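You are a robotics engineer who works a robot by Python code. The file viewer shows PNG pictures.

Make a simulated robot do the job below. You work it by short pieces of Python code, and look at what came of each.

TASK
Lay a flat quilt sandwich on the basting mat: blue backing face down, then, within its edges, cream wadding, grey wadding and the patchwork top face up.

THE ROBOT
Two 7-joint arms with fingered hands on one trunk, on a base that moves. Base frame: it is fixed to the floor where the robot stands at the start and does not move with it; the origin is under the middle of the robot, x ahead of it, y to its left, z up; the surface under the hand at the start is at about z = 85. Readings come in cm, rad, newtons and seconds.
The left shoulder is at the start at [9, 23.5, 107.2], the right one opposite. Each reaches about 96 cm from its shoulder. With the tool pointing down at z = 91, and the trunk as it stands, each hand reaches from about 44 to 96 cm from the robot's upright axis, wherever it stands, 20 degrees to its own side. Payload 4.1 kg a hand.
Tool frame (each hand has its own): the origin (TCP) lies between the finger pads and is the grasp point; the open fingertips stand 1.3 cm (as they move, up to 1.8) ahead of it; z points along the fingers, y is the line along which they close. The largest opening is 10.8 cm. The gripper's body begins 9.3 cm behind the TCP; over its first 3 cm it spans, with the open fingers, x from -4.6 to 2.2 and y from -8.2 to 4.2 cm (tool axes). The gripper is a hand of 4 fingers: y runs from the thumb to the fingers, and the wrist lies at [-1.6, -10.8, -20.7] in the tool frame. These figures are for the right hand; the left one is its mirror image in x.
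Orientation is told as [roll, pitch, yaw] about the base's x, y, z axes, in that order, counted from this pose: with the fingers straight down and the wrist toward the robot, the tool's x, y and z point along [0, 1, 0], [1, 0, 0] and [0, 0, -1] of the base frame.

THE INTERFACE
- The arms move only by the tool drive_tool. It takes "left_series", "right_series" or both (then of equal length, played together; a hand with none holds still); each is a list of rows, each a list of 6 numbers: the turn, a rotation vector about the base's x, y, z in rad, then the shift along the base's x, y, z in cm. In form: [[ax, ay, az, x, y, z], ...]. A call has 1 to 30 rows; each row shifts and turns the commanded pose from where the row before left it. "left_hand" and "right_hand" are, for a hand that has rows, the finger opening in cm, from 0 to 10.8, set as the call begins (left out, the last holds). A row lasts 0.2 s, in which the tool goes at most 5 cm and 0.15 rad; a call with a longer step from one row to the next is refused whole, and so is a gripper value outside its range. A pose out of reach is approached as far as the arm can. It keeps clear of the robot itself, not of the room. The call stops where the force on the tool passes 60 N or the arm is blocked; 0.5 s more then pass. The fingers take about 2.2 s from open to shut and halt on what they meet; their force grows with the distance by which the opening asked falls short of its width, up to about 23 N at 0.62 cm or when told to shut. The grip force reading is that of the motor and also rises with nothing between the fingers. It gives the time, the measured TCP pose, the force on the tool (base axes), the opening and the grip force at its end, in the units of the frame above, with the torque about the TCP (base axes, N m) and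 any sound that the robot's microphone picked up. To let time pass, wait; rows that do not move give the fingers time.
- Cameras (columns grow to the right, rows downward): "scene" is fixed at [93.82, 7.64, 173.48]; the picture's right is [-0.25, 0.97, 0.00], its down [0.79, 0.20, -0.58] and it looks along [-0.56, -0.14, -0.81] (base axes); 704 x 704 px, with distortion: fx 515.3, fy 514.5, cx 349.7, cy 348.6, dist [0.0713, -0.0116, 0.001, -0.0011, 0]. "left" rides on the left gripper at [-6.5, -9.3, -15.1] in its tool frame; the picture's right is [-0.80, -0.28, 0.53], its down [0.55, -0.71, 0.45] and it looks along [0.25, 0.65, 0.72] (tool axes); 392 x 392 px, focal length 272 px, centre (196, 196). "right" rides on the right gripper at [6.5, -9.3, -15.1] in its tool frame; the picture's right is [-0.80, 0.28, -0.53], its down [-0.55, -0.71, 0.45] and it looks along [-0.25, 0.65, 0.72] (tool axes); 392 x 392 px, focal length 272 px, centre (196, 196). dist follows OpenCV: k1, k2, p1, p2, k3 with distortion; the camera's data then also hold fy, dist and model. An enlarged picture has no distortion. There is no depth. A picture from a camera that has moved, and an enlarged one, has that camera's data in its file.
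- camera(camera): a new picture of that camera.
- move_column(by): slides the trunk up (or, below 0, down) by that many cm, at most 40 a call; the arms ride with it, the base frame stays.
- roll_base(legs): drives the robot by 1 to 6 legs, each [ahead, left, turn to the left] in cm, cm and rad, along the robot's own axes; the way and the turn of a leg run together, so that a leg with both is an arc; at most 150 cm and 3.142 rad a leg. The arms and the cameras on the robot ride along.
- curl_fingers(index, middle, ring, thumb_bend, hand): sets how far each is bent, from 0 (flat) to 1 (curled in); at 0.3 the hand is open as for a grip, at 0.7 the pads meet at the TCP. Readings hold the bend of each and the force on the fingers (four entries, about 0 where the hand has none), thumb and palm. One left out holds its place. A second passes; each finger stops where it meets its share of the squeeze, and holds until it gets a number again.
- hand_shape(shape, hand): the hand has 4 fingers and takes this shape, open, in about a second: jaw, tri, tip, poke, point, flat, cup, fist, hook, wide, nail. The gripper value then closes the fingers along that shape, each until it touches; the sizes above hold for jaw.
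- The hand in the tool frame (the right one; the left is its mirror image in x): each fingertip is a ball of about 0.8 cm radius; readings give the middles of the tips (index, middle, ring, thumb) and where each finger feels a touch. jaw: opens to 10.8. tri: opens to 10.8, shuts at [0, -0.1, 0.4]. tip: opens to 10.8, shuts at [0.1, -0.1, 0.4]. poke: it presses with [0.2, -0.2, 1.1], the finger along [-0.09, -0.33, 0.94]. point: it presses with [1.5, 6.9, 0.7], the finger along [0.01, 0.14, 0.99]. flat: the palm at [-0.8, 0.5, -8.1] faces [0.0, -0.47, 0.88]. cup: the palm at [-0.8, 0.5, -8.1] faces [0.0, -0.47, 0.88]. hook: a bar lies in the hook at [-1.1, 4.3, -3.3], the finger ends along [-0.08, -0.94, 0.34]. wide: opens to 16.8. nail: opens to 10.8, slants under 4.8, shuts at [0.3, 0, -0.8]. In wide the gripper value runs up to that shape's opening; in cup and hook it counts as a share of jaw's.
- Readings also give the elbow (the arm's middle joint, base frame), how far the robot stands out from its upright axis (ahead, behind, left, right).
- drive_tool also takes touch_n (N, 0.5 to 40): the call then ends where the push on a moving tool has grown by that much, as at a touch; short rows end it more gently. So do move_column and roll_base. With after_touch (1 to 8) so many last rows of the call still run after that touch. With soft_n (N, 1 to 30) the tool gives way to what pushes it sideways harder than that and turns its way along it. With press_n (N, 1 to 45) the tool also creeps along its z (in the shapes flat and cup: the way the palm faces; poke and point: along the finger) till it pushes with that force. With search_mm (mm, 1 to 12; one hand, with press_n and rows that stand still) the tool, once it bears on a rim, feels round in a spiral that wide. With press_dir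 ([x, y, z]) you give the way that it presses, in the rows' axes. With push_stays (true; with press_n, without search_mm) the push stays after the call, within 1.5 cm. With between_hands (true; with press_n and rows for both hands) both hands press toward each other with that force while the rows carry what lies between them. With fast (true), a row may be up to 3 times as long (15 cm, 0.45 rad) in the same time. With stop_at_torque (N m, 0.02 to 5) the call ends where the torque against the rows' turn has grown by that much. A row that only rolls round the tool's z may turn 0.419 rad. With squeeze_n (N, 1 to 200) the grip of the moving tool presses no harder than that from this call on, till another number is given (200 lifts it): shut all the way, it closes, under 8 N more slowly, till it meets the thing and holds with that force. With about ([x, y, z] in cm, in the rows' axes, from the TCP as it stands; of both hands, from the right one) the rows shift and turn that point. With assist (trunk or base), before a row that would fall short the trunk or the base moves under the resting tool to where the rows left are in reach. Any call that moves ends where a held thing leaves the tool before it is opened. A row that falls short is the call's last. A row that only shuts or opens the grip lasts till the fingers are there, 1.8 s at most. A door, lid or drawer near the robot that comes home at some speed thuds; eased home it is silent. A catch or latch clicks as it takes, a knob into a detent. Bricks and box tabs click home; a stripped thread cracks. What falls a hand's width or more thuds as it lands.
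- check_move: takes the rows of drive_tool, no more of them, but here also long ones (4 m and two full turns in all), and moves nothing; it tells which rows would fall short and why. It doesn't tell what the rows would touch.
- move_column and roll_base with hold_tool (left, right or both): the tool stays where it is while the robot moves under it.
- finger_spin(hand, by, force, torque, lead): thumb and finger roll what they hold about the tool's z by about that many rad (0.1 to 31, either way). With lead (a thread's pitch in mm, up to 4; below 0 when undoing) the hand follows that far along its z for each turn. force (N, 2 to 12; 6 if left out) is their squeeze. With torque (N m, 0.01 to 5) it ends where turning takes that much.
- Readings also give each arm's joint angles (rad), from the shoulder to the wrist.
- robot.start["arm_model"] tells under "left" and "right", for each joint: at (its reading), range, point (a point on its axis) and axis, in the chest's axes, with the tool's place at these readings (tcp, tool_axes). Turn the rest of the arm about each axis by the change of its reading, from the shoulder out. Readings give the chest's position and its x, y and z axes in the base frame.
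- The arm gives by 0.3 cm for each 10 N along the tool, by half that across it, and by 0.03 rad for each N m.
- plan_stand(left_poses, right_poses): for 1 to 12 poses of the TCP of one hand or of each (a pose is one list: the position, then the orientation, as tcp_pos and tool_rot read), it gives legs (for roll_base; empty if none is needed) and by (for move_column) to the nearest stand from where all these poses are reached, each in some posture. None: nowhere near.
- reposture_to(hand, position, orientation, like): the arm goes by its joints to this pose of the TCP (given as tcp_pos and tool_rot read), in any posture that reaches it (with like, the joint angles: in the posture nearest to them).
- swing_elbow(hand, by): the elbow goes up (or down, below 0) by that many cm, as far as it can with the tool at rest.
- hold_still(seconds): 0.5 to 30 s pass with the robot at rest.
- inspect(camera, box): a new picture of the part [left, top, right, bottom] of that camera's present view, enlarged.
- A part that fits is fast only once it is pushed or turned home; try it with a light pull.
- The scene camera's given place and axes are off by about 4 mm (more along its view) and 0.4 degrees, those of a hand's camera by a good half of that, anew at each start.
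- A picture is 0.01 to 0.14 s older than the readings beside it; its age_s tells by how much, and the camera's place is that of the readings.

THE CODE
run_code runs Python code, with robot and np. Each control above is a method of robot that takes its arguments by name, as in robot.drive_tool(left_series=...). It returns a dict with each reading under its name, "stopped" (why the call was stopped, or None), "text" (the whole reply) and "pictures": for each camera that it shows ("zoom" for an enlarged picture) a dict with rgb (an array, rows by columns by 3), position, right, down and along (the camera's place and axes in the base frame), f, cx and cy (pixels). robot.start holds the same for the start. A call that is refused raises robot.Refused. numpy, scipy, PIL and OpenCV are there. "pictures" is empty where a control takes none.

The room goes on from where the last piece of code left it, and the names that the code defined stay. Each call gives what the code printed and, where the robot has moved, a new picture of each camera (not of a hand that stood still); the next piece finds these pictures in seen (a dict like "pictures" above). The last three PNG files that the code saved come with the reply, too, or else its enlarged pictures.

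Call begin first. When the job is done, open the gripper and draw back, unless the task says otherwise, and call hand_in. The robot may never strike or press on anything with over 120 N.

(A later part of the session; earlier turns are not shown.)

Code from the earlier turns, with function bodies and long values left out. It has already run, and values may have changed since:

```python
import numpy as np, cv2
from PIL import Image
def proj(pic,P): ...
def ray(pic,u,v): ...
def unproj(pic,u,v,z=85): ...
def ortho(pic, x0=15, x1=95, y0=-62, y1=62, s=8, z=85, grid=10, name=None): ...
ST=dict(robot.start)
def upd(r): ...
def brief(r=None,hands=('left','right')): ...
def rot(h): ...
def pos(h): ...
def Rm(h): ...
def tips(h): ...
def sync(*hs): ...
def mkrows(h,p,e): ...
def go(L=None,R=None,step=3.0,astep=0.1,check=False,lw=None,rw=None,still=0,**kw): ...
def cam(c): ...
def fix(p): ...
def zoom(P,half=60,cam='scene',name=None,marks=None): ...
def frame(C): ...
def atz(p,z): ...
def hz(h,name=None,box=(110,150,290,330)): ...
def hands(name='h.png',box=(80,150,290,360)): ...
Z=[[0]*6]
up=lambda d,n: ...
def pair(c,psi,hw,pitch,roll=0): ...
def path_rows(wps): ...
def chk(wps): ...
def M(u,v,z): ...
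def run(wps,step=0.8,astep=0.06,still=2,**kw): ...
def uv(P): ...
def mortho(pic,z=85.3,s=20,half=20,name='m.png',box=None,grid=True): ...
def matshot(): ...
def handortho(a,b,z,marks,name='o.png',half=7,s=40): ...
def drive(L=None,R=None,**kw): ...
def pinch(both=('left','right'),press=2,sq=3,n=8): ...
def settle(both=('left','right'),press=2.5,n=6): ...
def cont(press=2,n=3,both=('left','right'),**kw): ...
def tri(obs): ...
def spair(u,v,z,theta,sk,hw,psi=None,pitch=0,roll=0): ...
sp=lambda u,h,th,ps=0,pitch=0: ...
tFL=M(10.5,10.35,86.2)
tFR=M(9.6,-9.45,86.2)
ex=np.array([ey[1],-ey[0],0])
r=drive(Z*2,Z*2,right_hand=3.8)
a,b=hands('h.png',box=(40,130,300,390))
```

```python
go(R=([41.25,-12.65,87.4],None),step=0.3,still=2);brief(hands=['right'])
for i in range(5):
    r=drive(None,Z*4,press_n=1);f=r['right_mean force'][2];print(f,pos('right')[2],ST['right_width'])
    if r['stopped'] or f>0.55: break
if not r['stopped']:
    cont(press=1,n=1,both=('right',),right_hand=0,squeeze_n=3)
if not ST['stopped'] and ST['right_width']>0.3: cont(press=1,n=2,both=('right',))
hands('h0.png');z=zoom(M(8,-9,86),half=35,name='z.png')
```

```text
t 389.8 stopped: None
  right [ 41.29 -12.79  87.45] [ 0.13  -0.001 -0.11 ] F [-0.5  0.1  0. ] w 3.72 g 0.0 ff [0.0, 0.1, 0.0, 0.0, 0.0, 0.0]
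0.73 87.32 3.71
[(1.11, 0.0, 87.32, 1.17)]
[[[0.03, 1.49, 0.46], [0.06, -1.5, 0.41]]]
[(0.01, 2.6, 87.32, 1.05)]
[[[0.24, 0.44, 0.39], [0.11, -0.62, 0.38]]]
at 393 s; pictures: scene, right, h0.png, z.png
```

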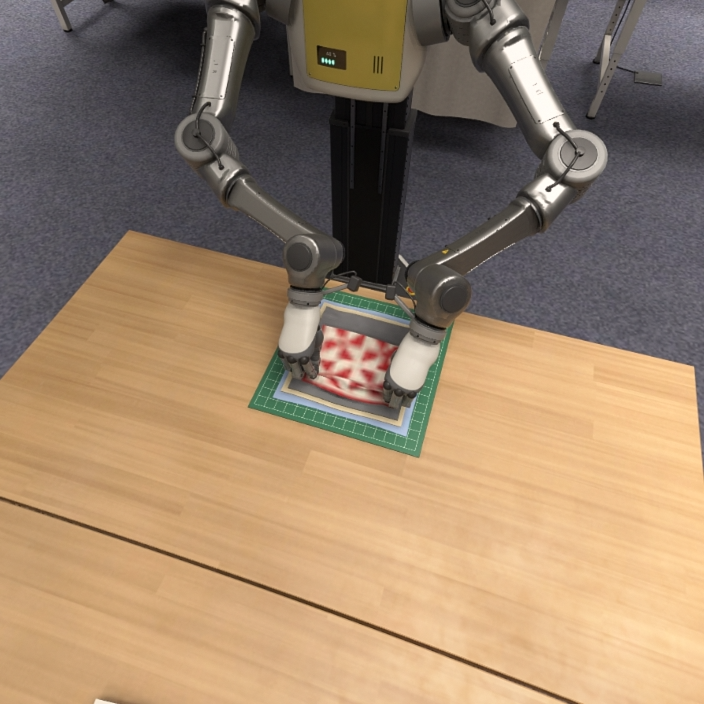

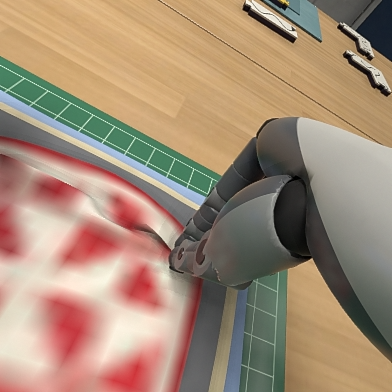

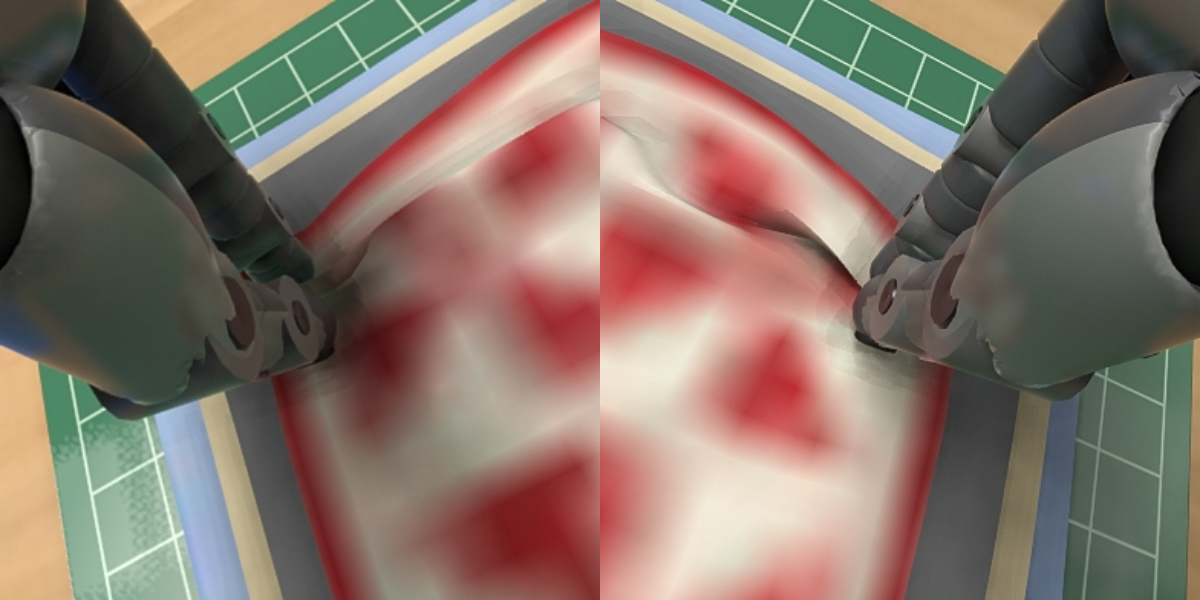

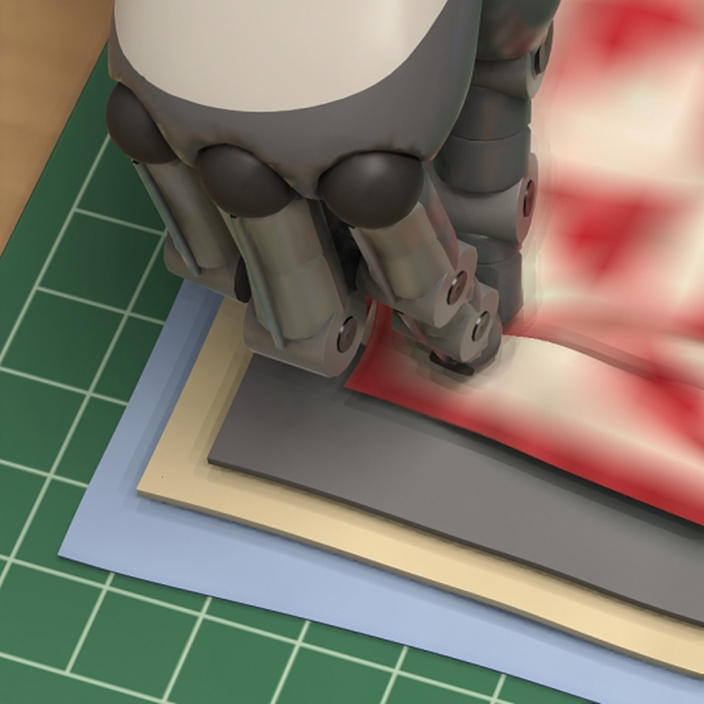

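```python
rows=up(0.15,4)+[np.r_[0,0,0,-0.2*ex+[0,0,0.5]]]*6+Z*1
r=drive(rows,rows);brief();print([[ST[h+'_fingertips'][i] for i in(0,3)] for h in('left','right')])
hands('h1.png')
z=matshot();Image.fromarray(z['rgb']).save('z.png')
```

```text
t 396.1 stopped: None
  left [41.55  3.27 90.95] [-0.133 -0.004 -0.118] F [-0.4 -0.8 -0.2] w 0.01 g 3.3 ff [0.1, 0.0, 0.1, 0.0, 0.0, 0.1]
  right [ 40.04 -12.54  90.91] [ 0.13  -0.001 -0.11 ] F [-0.3  0.5  0.6] w 0.01 g 2.9 ff [0.0, 0.1, 0.1, 0.0, 0.0, 0.0]
[[[-0.17, 0.48, 0.5], [-0.11, -1.04, 0.4]], [[0.22, 0.49, 0.55], [0.08, -0.6, 0.32]]]
at 396 s; pictures: scene, right, left, h1.png, z.png
```

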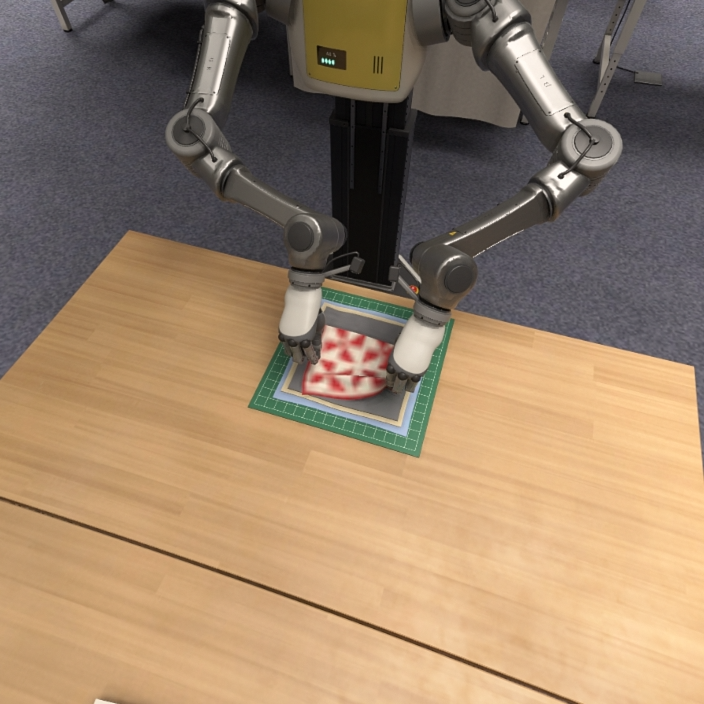

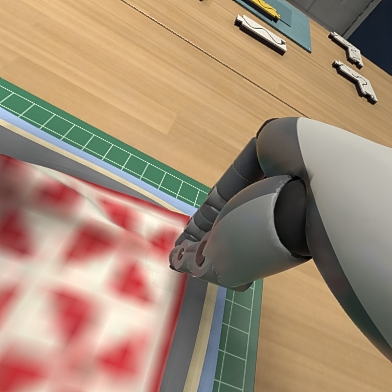

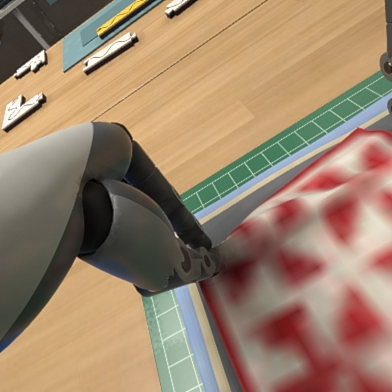

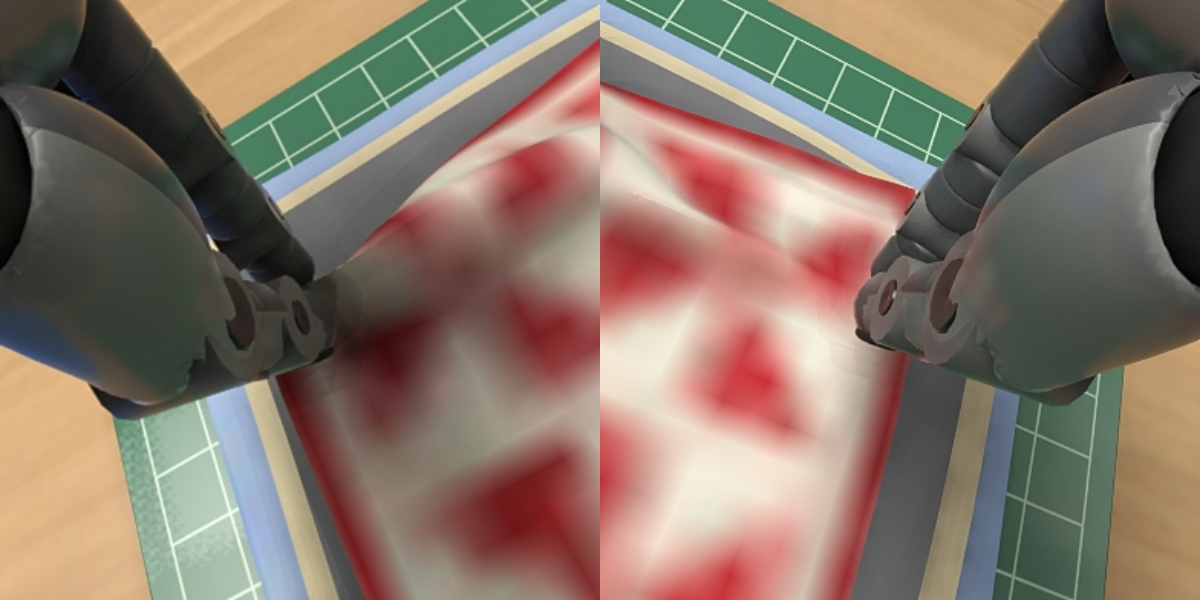

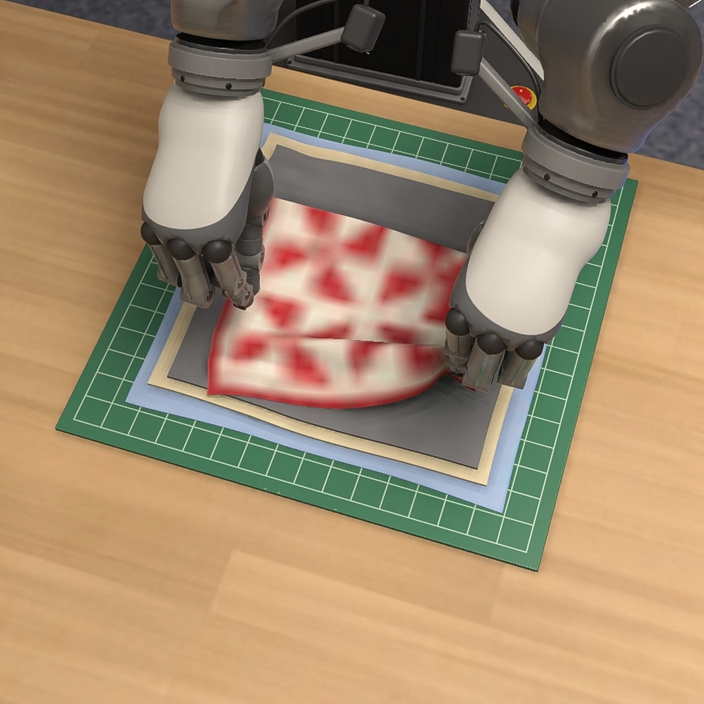

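```python
r=run([dict(R=([39,-20,98],[0,0,-0.1])),dict(R=([26,-52,104],[0,-0.2,0]))],step=2.5,astep=0.1,right_hand=3.5);brief();print(ST['right_elbow'])
r=upd(robot.roll_base(legs=[[7.5,31,0.02]],hold_tool='left'));print(r['stopped']);sync();brief();print(ST['robot x, y, heading'],ST['left_elbow'],ST['right_elbow'])
z=matshot();Image.fromarray(z['rgb']).save('z.png')
```

```text
t 401.7 stopped: None
  left [41.49  3.19 90.91] [-0.131 -0.004 -0.118] F [-0.2  0.1 -0.7] w 0.01 g 3.1 ff [0.1, 0.0, 0.0, 0.0, 0.0, 0.0]
  right [ 26.17 -52.04 103.92] [-0.002 -0.2    0.001] F [ 0.3  0.1 -0.3] w 3.37 g 0.0 ff [0.1, 0.0, 0.0, 0.0, 0.0, 0.1]
[-11.35, -79.54, 122.91]
None
t 409.2 stopped: None
  left [41.57  3.02 90.95] [-0.13  -0.003 -0.125] F [-0.4 -0.6 -0.2] w 0.01 g 2.9 ff [0.1, 0.0, 0.0, 0.0, 0.0, 0.0]
  right [ 34.35 -19.93 103.97] [-0.002 -0.201  0.014] F [ 0.2 -0.3 -0.2] w 3.37 g 0.0 ff [0.1, 0.0, 0.0, 0.1, 0.0, 0.0]
[-25.53, 11.09, -0.01] [17.06, 39.94, 110.81] [-2.38, -48.07, 123.16]
at 409 s; pictures: scene, right, z.png
```

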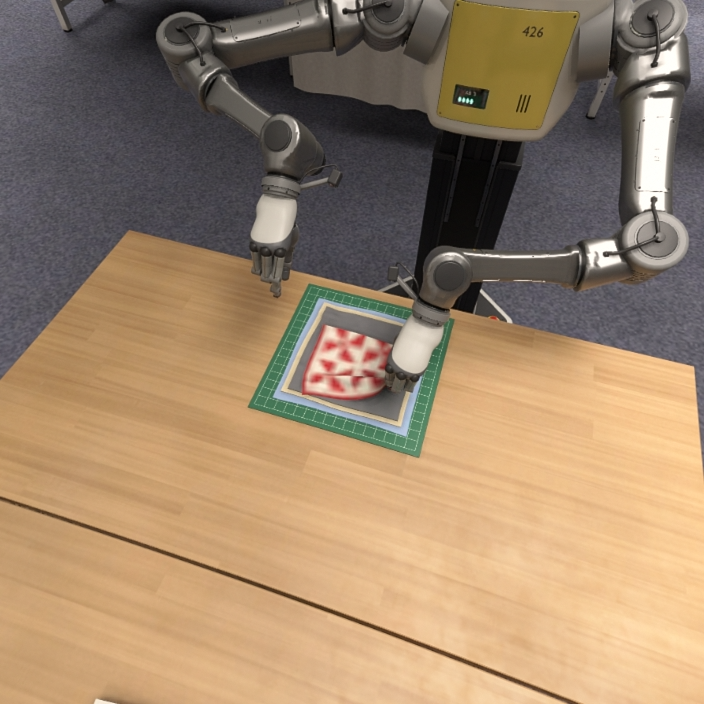

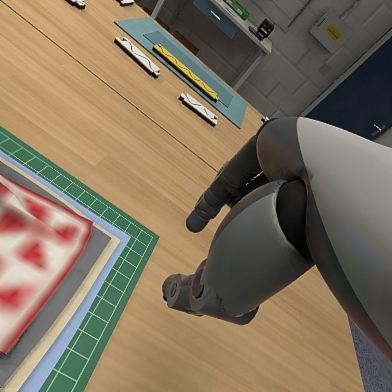

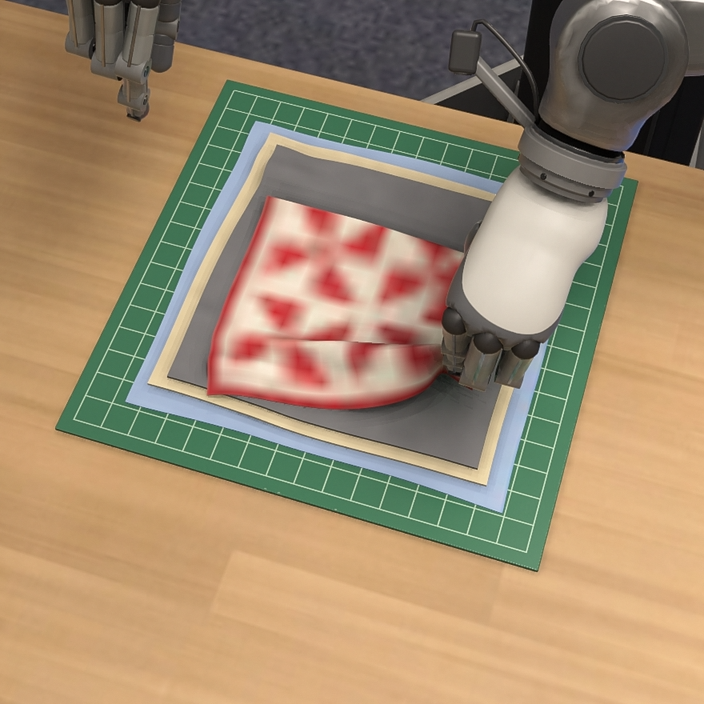

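```python
eL=[-0.13,0,-0.1]
r=run([dict(L=([44,5.5,95],eL)),dict(L=([52,13,95],eL))],step=0.7);brief()
z=zoom(M(8,8,86),half=140,name='z.png')
```

```text
t 415.0 stopped: None
  left [52.   13.34 95.08] [-0.127  0.    -0.099] F [-0.1 -0.1 -1.1] w 0.01 g 3.2 ff [0.1, 0.0, 0.0, 0.0, 0.0, 0.0]
  right [ 34.34 -19.94 103.98] [-0.002 -0.201  0.014] F [-0.4 -0.2  0.5] w 3.37 g 0.0 ff [0.0, 0.1, 0.1, 0.0, 0.0, 0.1]
at 415 s; pictures: scene, left, z.png
```

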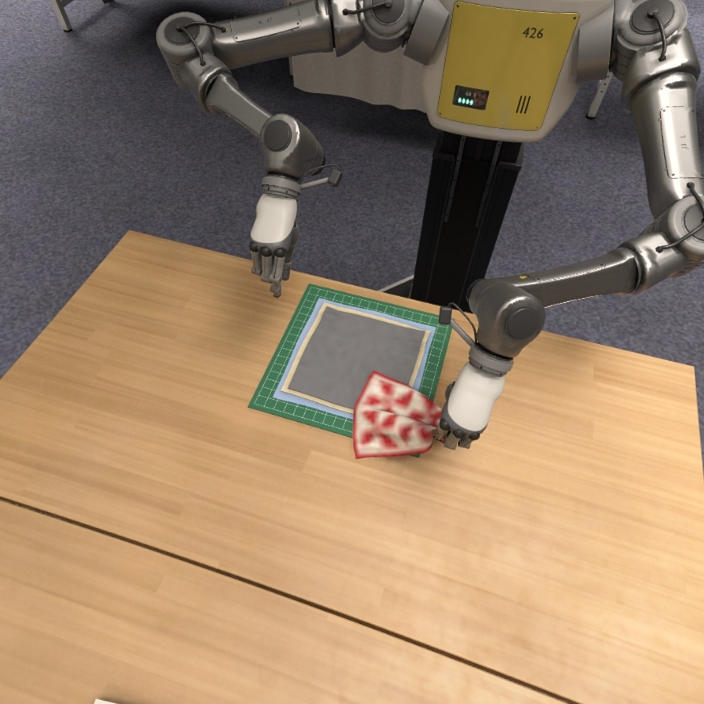

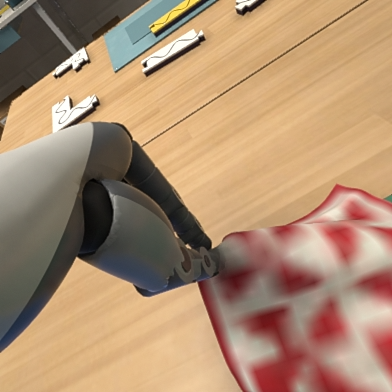

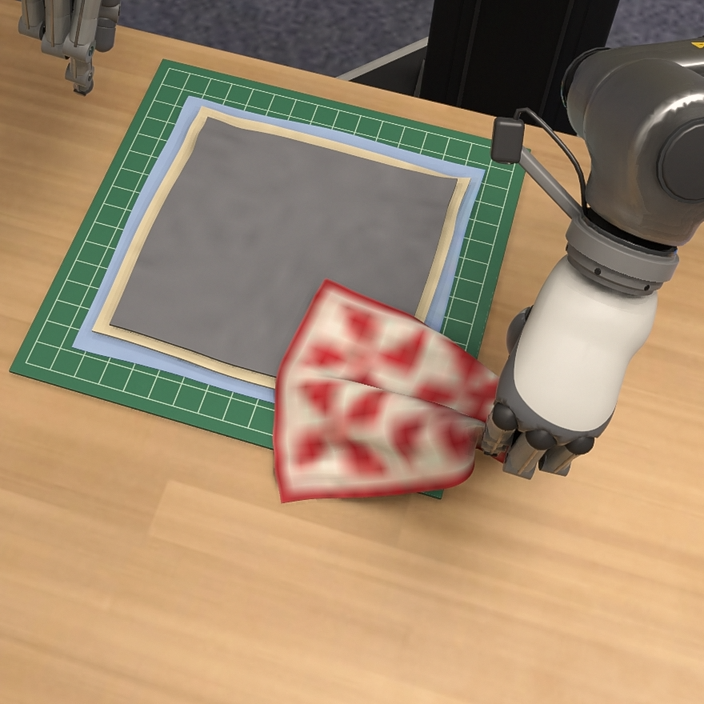

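```python
w=[dict(L=([58,22,93],eL)),dict(L=([64,29,89],eL)),dict(L=([66,31,87.4],eL))]
print(chk(w)[:80])
r=run(w,step=0.8);brief()
z=zoom([58,24,86],half=110,name='z0.png')
if not r['stopped']:
    r=drive(Z*3+up(0.7,5),None,left_hand=4)
    r=run([dict(L=([58,38,97],[0,0,0]))],step=1.5)
z=zoom([58,24,86],half=110,name='z.png')
ortho(z,40,80,0,45,s=18,z=85.1,grid=5,name='o.png');brief()
```

```text
left hand would fall short: row 3 (row 3: the arm is stretched; short by 3.3 cm 
DEVIATION left [64.44 29.37 88.92] [65.2  30.2  88.04]
stands out: [95.0, 28.9, 31.8, 65.6]
chest position: [-25.31, 10.61, 127.42]
chest axes: [[1.0, -0.0076, -0.0046], [0.0076, 1.0, 0.0018], [0.0046, -0.0018, 1.0]]
stops so far: 2, the hardest at 102 N
t 421.1 stopped: short
  left [64.44 29.37 88.92] [-0.13  -0.005 -0.095] F [-0.2 -0.7  0.6] w 0.01 g 2.7 ff [0.0, 0.0, 0.1, 0.2, 0.1, 0.0]
  right [ 34.24 -19.94 103.91] [ 0.    -0.199  0.014] F [ 0.3 -0.3  0.5] w 3.37 g 0.0 ff [0.0, 0.1, 0.1, 0.0, 0.1, 0.0]
t 421.1 stopped: short
  left [64.44 29.37 88.92] [-0.13  -0.005 -0.095] F [-0.2 -0.7  0.6] w 0.01 g 2.7 ff [0.0, 0.0, 0.1, 0.2, 0.1, 0.0]
  right [ 34.24 -19.94 103.91] [ 0.    -0.199  0.014] F [ 0.3 -0.3  0.5] w 3.37 g 0.0 ff [0.0, 0.1, 0.1, 0.0, 0.1, 0.0]
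at 422 s; pictures: scene, left, z0.png, z.png, o.png
```

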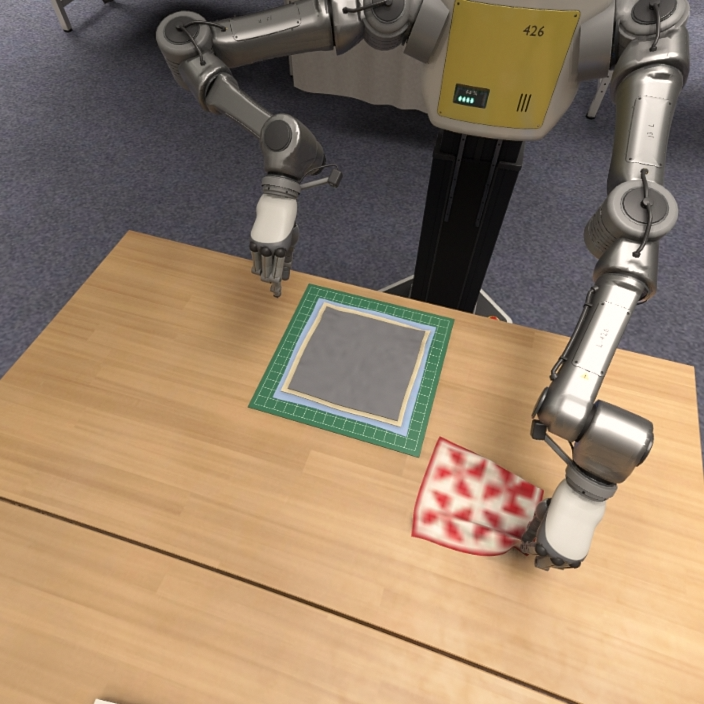

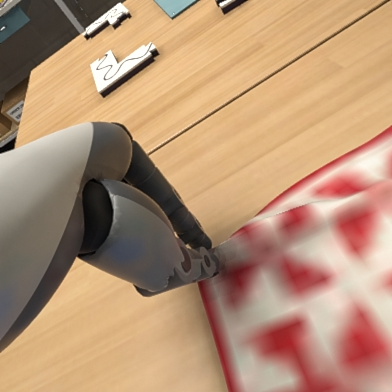

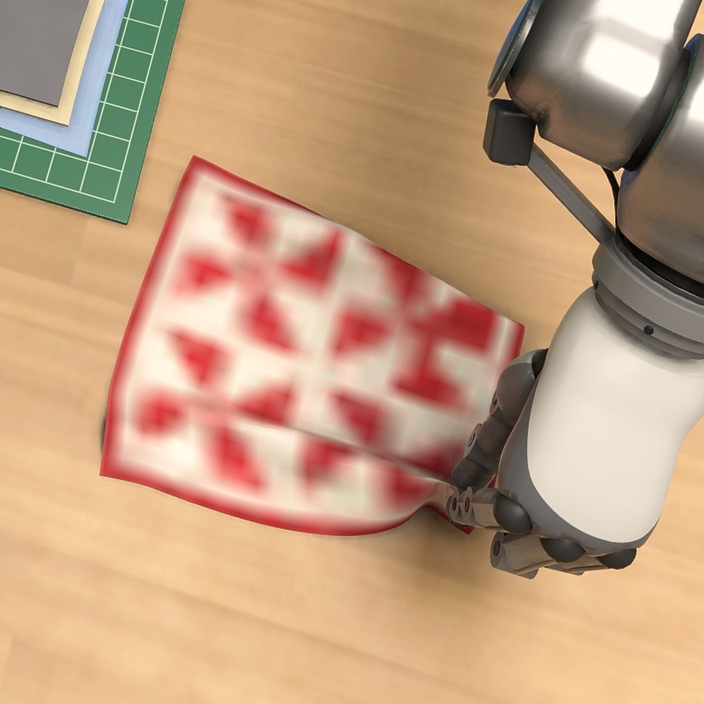

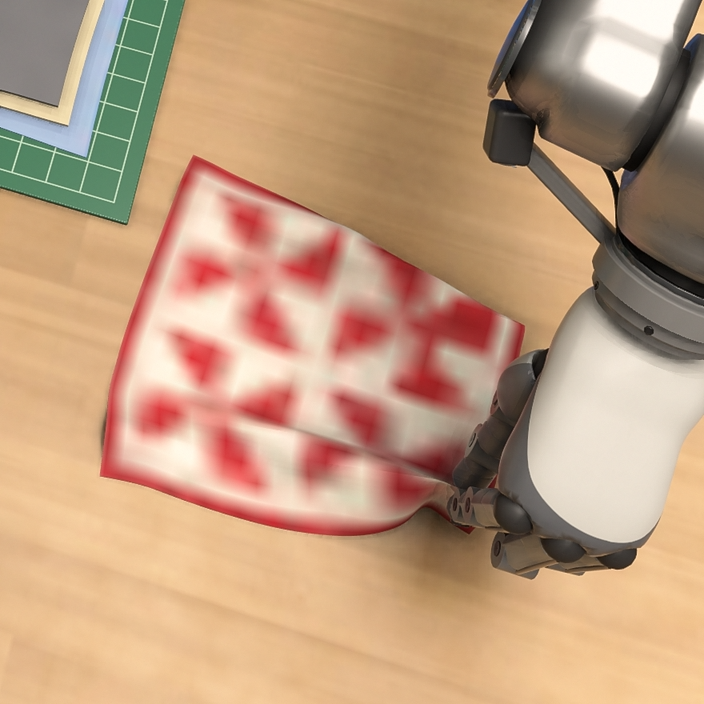

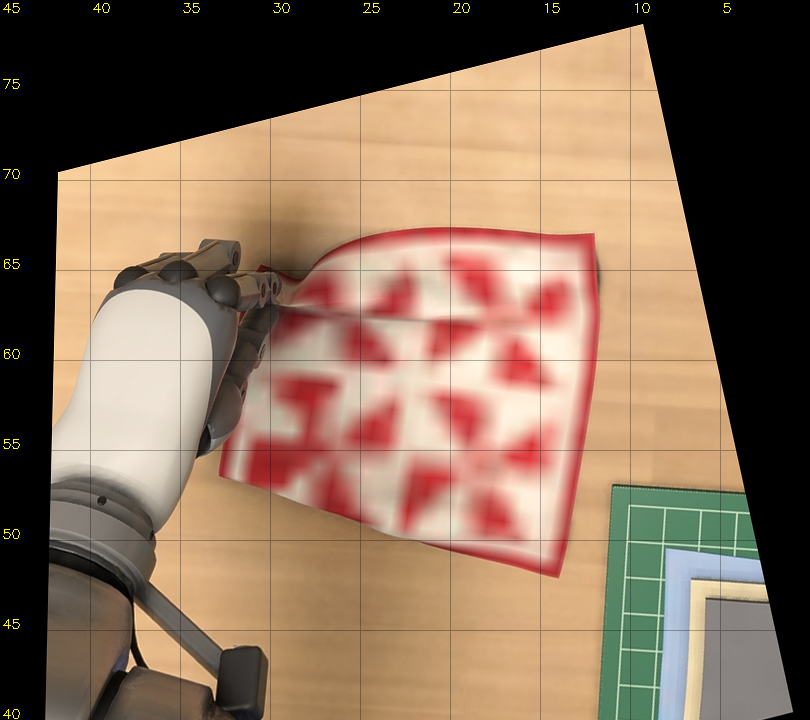

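```python
r=upd(robot.roll_base(legs=[[12,4,0]],hold_tool='left'));print(r['stopped']);sync();brief();print(ST['robot x, y, heading'],ST['left_elbow'],ST['right_elbow'])
go(L=([64.4,29.6,87.8],[-0.15,0,-0.1]),step=0.4,still=2)
eR=[0.15,0,-0.1]
w=[dict(R=([60,8,98],eR)),dict(R=([63.8,13.7,92],eR)),dict(R=([63.8,13.7,88],eR))]
t=chk(w);print(t[:200])
if t.startswith('every'):
    r=run(w[:2],step=2,right_hand=3.5);r=run(w[2:],step=0.8,still=3);brief();print(ST['right_elbow'])
    a,b=hands('h.png',box=(40,130,300,390))
    handortho(a,b,85.2,[])
```

```text
None
t 425.6 stopped: None
  left [64.42 29.45 88.79] [-0.129 -0.001 -0.097] F [-0.3  0.7  0.4] w 0.01 g 3.1 ff [0.0, 0.0, 0.1, 0.0, 0.0, 0.0]
  right [ 35.38 -19.54 103.87] [ 0.    -0.199  0.014] F [0.2 0.2 0.3] w 3.37 g 0.1 ff [0.1, 0.0, 0.0, 0.1, 0.0, 0.0]
[-24.82, 10.79, -0.005] [21.13, 28.66, 119.56] [-1.16, -47.43, 123.2]
right hand would fall short: row 2, 3 (row 2: the arm is stretched; short by 1.7 cm and 0.0 rad; the last pose is in reach with the trunk moved by -10.0 cm; with assist the robot looks for a place fro
at 428 s; pictures: scene, right, left
```

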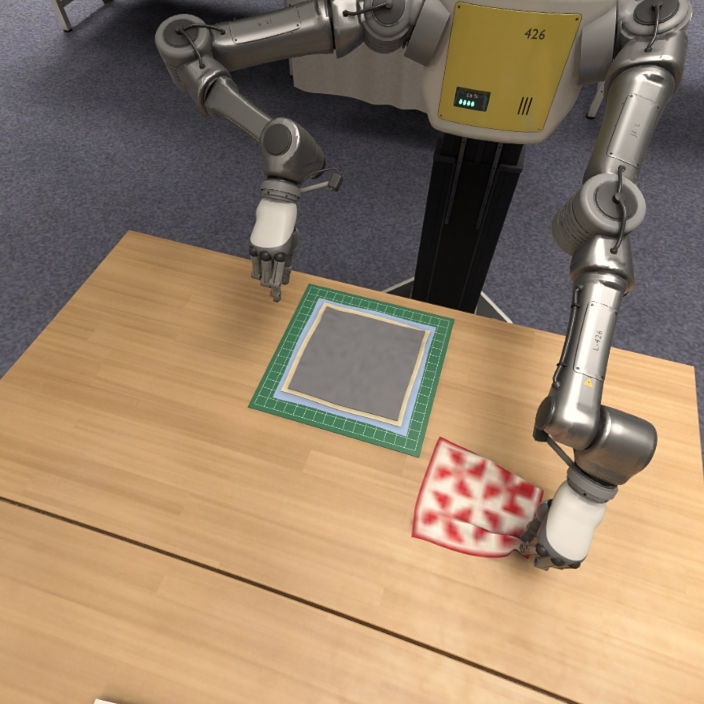

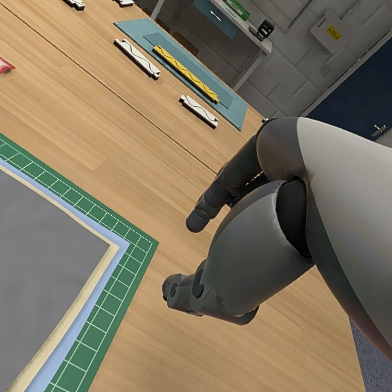

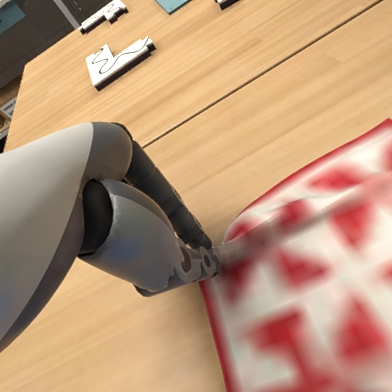

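```python
brief(hands=['left'])
r=drive(Z*3+[[0,0,0,-0.3,0,0.7]]*6,None,left_hand=4)
r=run([dict(L=([50,36,100],[0,0,0]))],step=1.5);brief()
r=upd(robot.roll_base(legs=[[9,8,0]]));print(r['stopped']);sync()
r=upd(robot.move_column(by=-4));sync();brief();print(ST['robot x, y, heading'],ST['left_elbow'],ST['right_elbow'])
z=zoom([58,24,86],half=110,name='z.png')
ortho(z,40,80,0,45,s=18,z=85.1,grid=5,name='o.png')
```

```text
t 427.7 stopped: None
  left [64.09 29.51 88.08] [-0.153  0.002 -0.098] F [0.  0.4 1.3] w 0.01 g 2.8 ff [0.0, 0.0, 0.0, 0.0, 0.0, 0.0]
t 435.8 stopped: None
  left [49.63 35.8  99.99] [ 0.    -0.003 -0.002] F [0.5 0.3 0.5] w 3.81 g 0.0 ff [0.0, 0.1, 0.1, 0.1, 0.0, 0.0]
  right [ 35.38 -19.55 103.94] [-0.002 -0.201  0.014] F [ 0.5 -0.5  0.6] w 3.37 g 0.1 ff [0.1, 0.0, 0.0, 0.0, 0.0, 0.0]
None
t 438.8 stopped: None
  left [58.39 43.87 96.16] [-0.002 -0.003 -0.002] F [ 0.   0.4 -0.3] w 3.81 g 0.1 ff [0.0, 0.0, 0.0, 0.1, 0.1, 0.0]
  right [ 44.31 -11.47  99.94] [-0.001 -0.2    0.011] F [ 0.2 -0.4 -0.3] w 3.37 g 0.0 ff [0.0, 0.1, 0.0, 0.1, 0.0, 0.0]
[-15.88, 19.63, -0.015] [20.17, 47.26, 97.03] [7.18, -39.52, 119.12]
at 439 s; pictures: scene, right, left, z.png, o.png
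```

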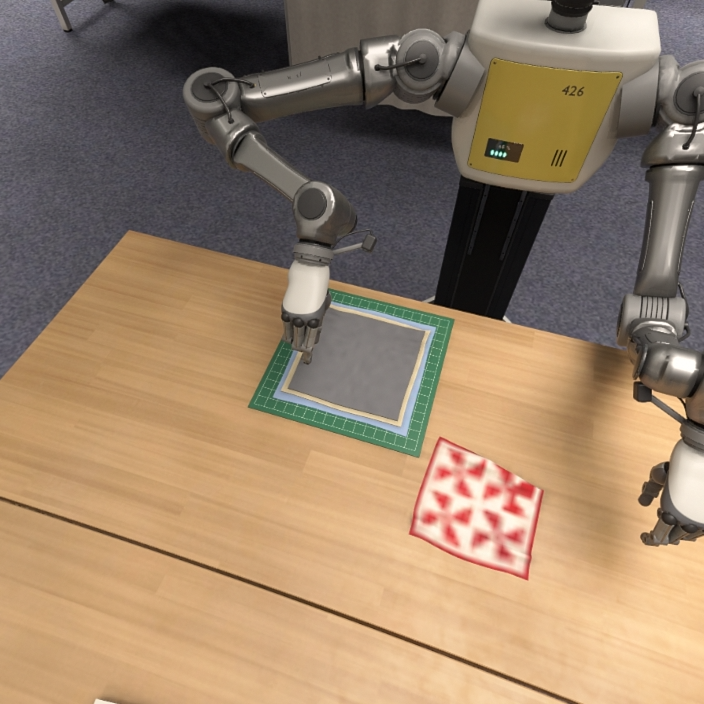

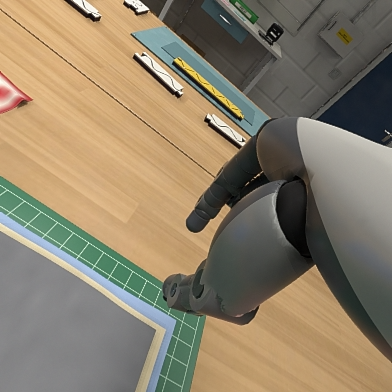

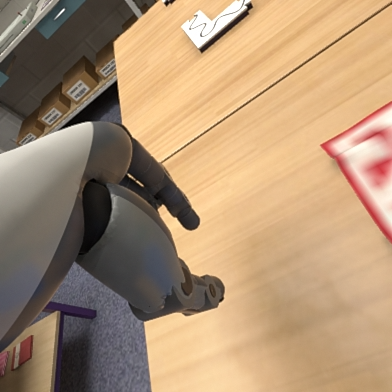

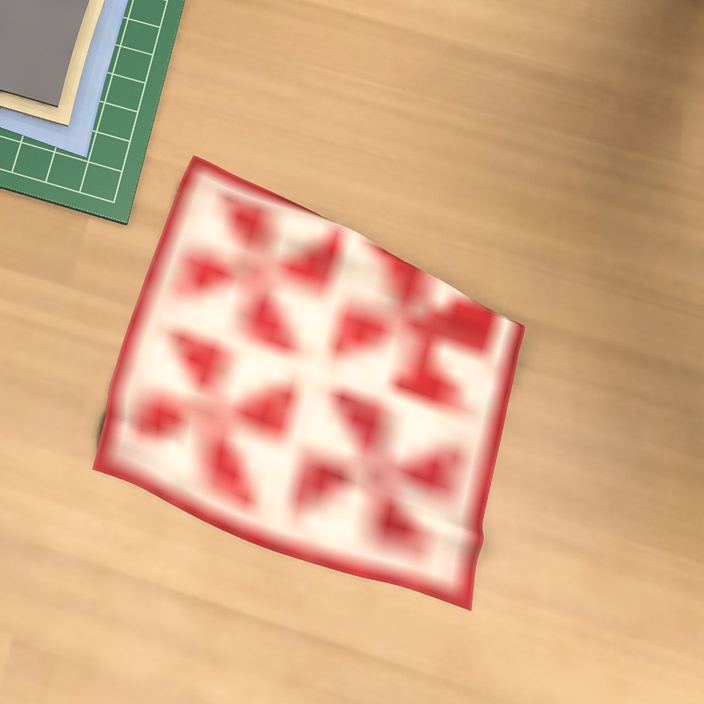

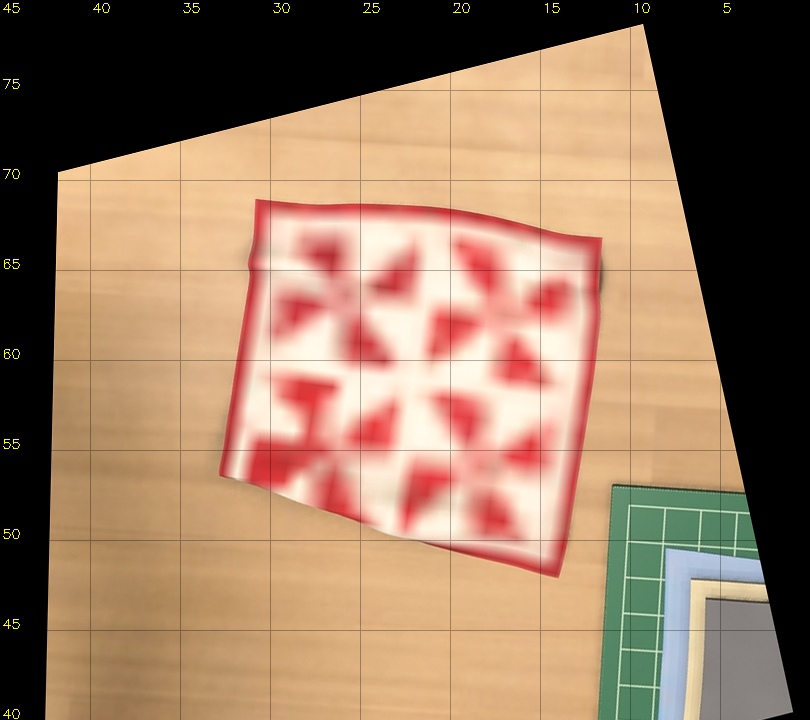

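```python
r=upd(robot.move_column(by=5));sync()
try:
    r=upd(robot.reposture_to(hand='left',position=[56,40,103],orientation=[0,0,0],like=[1.1,1.0,-1.1,1.7,0.8,-1.1,1.2]));sync()
    print(r['stopped'],ST['left_elbow'],ST['left_joint angles']);brief()
except robot.Refused as e: print('refused',e)
```

```text
None [21.84, 67.21, 122.05] [1.072, 0.969, -1.108, 1.871, 0.778, -1.265, 1.199]
t 442.1 stopped: None
  left [ 55.99  40.07 102.95] [0.002 0.001 0.001] F [ 0.  -0.9  0.1] w 3.81 g 0.1 ff [0.0, 0.0, 0.0, 0.1, 0.0, 0.1]
  right [ 44.42 -11.22 104.93] [-0.001 -0.2    0.011] F [ 0.  -0.5 -0.1] w 3.37 g 0.1 ff [0.0, 0.0, 0.1, 0.0, 0.1, 0.1]
at 442 s; pictures: scene, right, left
```

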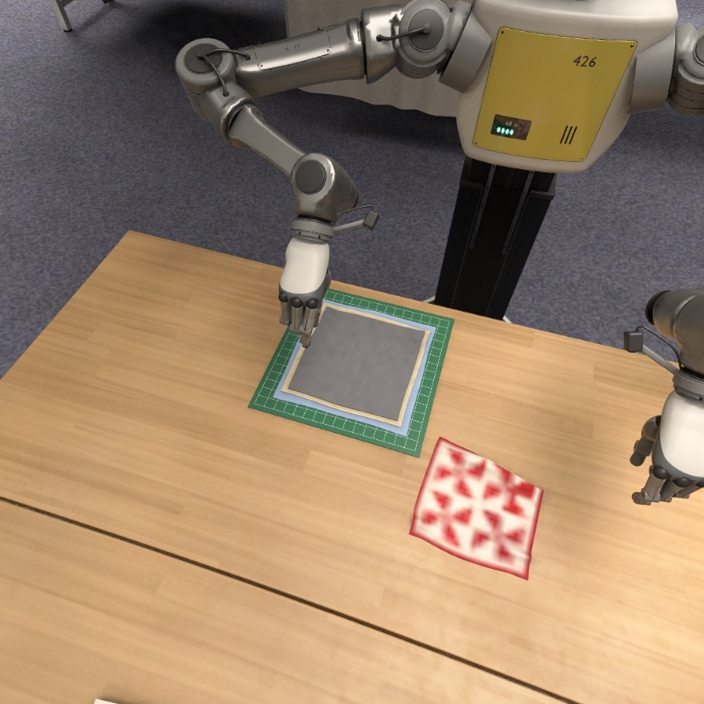

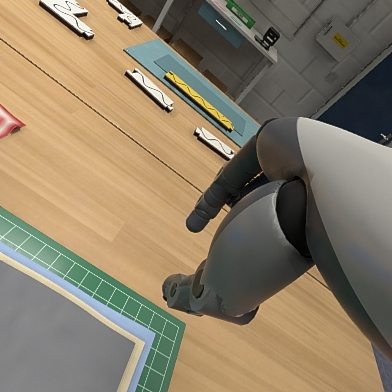

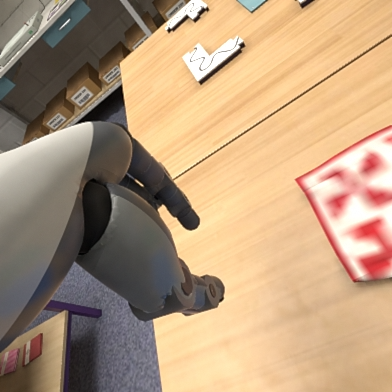

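```python
w=[dict(L=([62,38,94],[-0.13,0,-0.12]),R=([60,5,94],[0.13,0,-0.12]))]
print(chk(w)[:100]);r=run(w,step=1.8,left_hand=3,right_hand=3);brief();print(ST['left_elbow'],ST['right_elbow'])
def corners2(PL,PR,name='h.png',half=45):
    a=zoom(PL,half=half,cam='left');b=zoom(PR,half=half,cam='right')
    Image.fromarray(np.hstack([cv2.resize(x['rgb'],(600,600),interpolation=cv2.INTER_CUBIC) for x in(a,b)])).save(name);return a,b
a,b=corners2([65,30,85.3],[64,13,85.3])
```

```text
every row is in reach
left fingertips at the last pose, as now bent (base frame): [[64.8, 37.5, 93.7
t 446.4 stopped: None
  left [62.06 37.84 94.05] [-0.131 -0.002 -0.119] F [-0.9  0.5  0.1] w 3.01 g 0.0 ff [0.1, 0.0, 0.0, 0.0, 0.0, 0.0]
  right [59.93  5.2  94.11] [ 0.125 -0.001 -0.119] F [ 0.4  0.4 -0.4] w 2.95 g 0.0 ff [0.0, 0.0, 0.0, 0.1, 0.0, 0.0]
[23.7, 63.4, 117.28] [23.8, -21.67, 114.42]
at 446 s; pictures: scene, right, left, h.png
```

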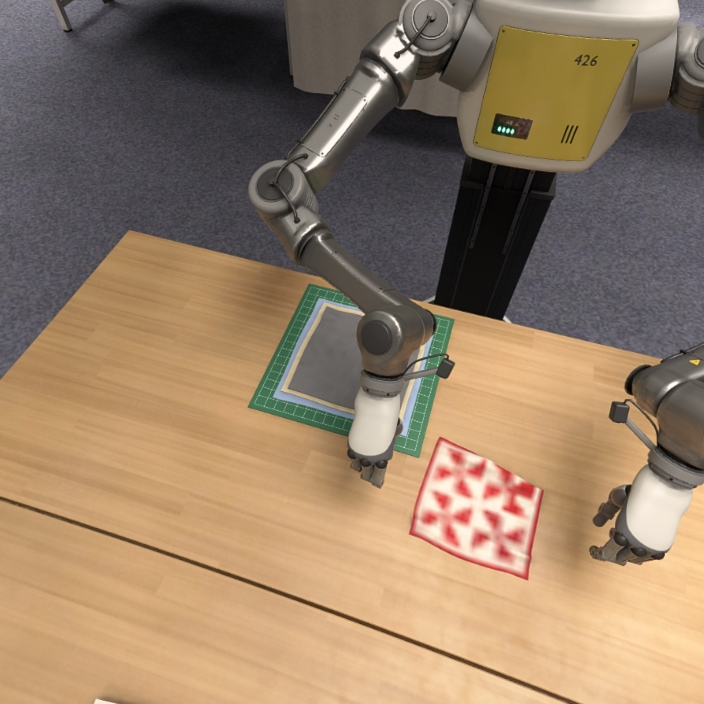

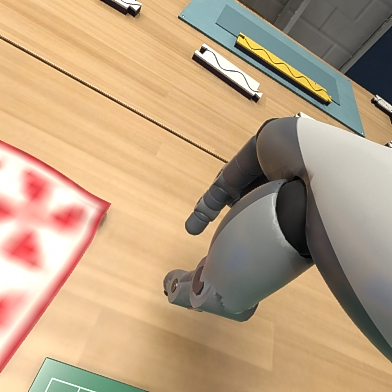

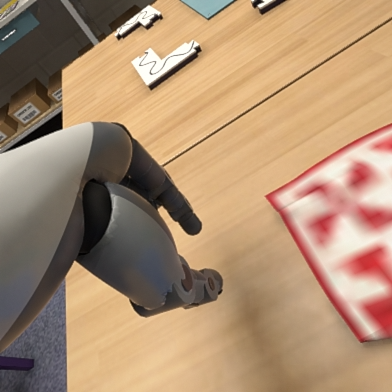

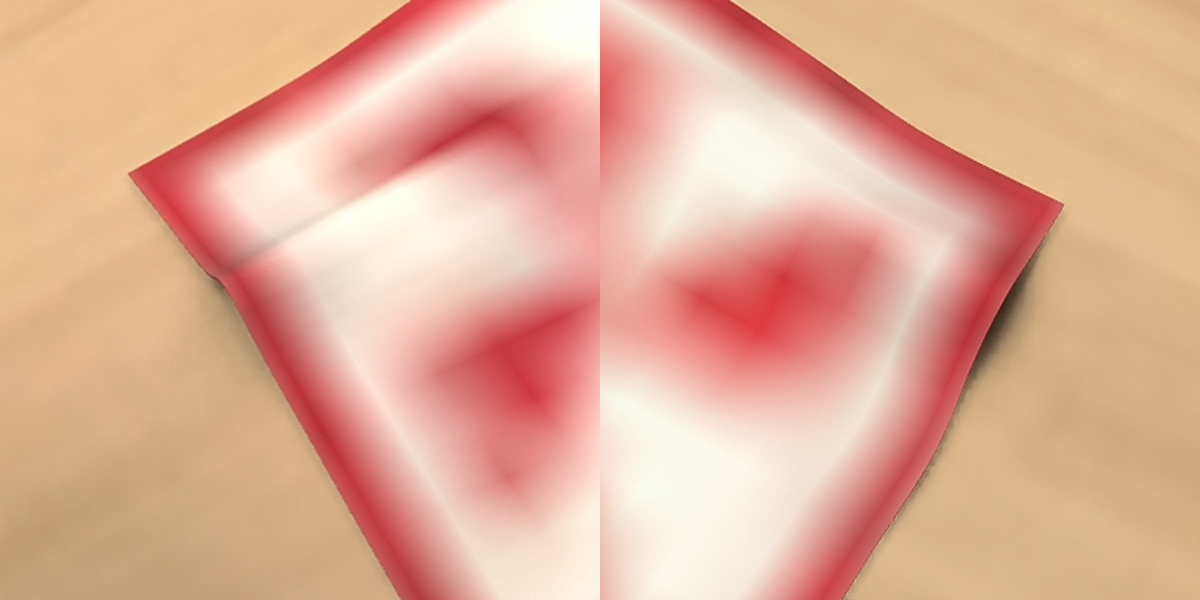

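```python
eL=[-0.15,0,-0.12];eR=[0.15,0,-0.12]
pL=np.array([63.1,29.9,0]);pR=np.array([62.0,13.6,0])
r=run([dict(L=(atz(pL,89),eL),R=(atz(pR,89),eR))],step=1.2);r=run([dict(L=(atz(pL,86.6),eL),R=(atz(pR,86.6),eR))],step=0.4)
r=drive(Z*14,Z*14,press_n=4);brief();print(r['left_mean force'],r['right_mean force'])
hands('h0.png')
r=run([dict(L=(atz(pL,89),eL),R=(atz(pR,89),eR)),dict(L=([62,38,94],[-0.13,0,-0.12]),R=([60,5,94],[0.13,0,-0.12]))],step=1.2)
a,b=corners2([65,30,85.3],[64,13,85.3])
```

```text
t 453.9 stopped: None
  left [63.1  29.57 86.49] [-0.151  0.    -0.121] F [-0.3  0.1  4.5] w 2.97 g 0.1 ff [0.0, 0.1, 0.0, 0.1, 0.0, 0.0]
  right [61.78 13.78 86.4 ] [ 0.148 -0.001 -0.113] F [0.1 0.  4.1] w 2.72 g 0.9 ff [0.1, 0.0, 0.0, 0.0, 0.0, 0.0]
[-0.01, 0.13, 3.45] [-0.3, -0.2, 3.5]
at 457 s; pictures: scene, right, h0.png, h.png
```

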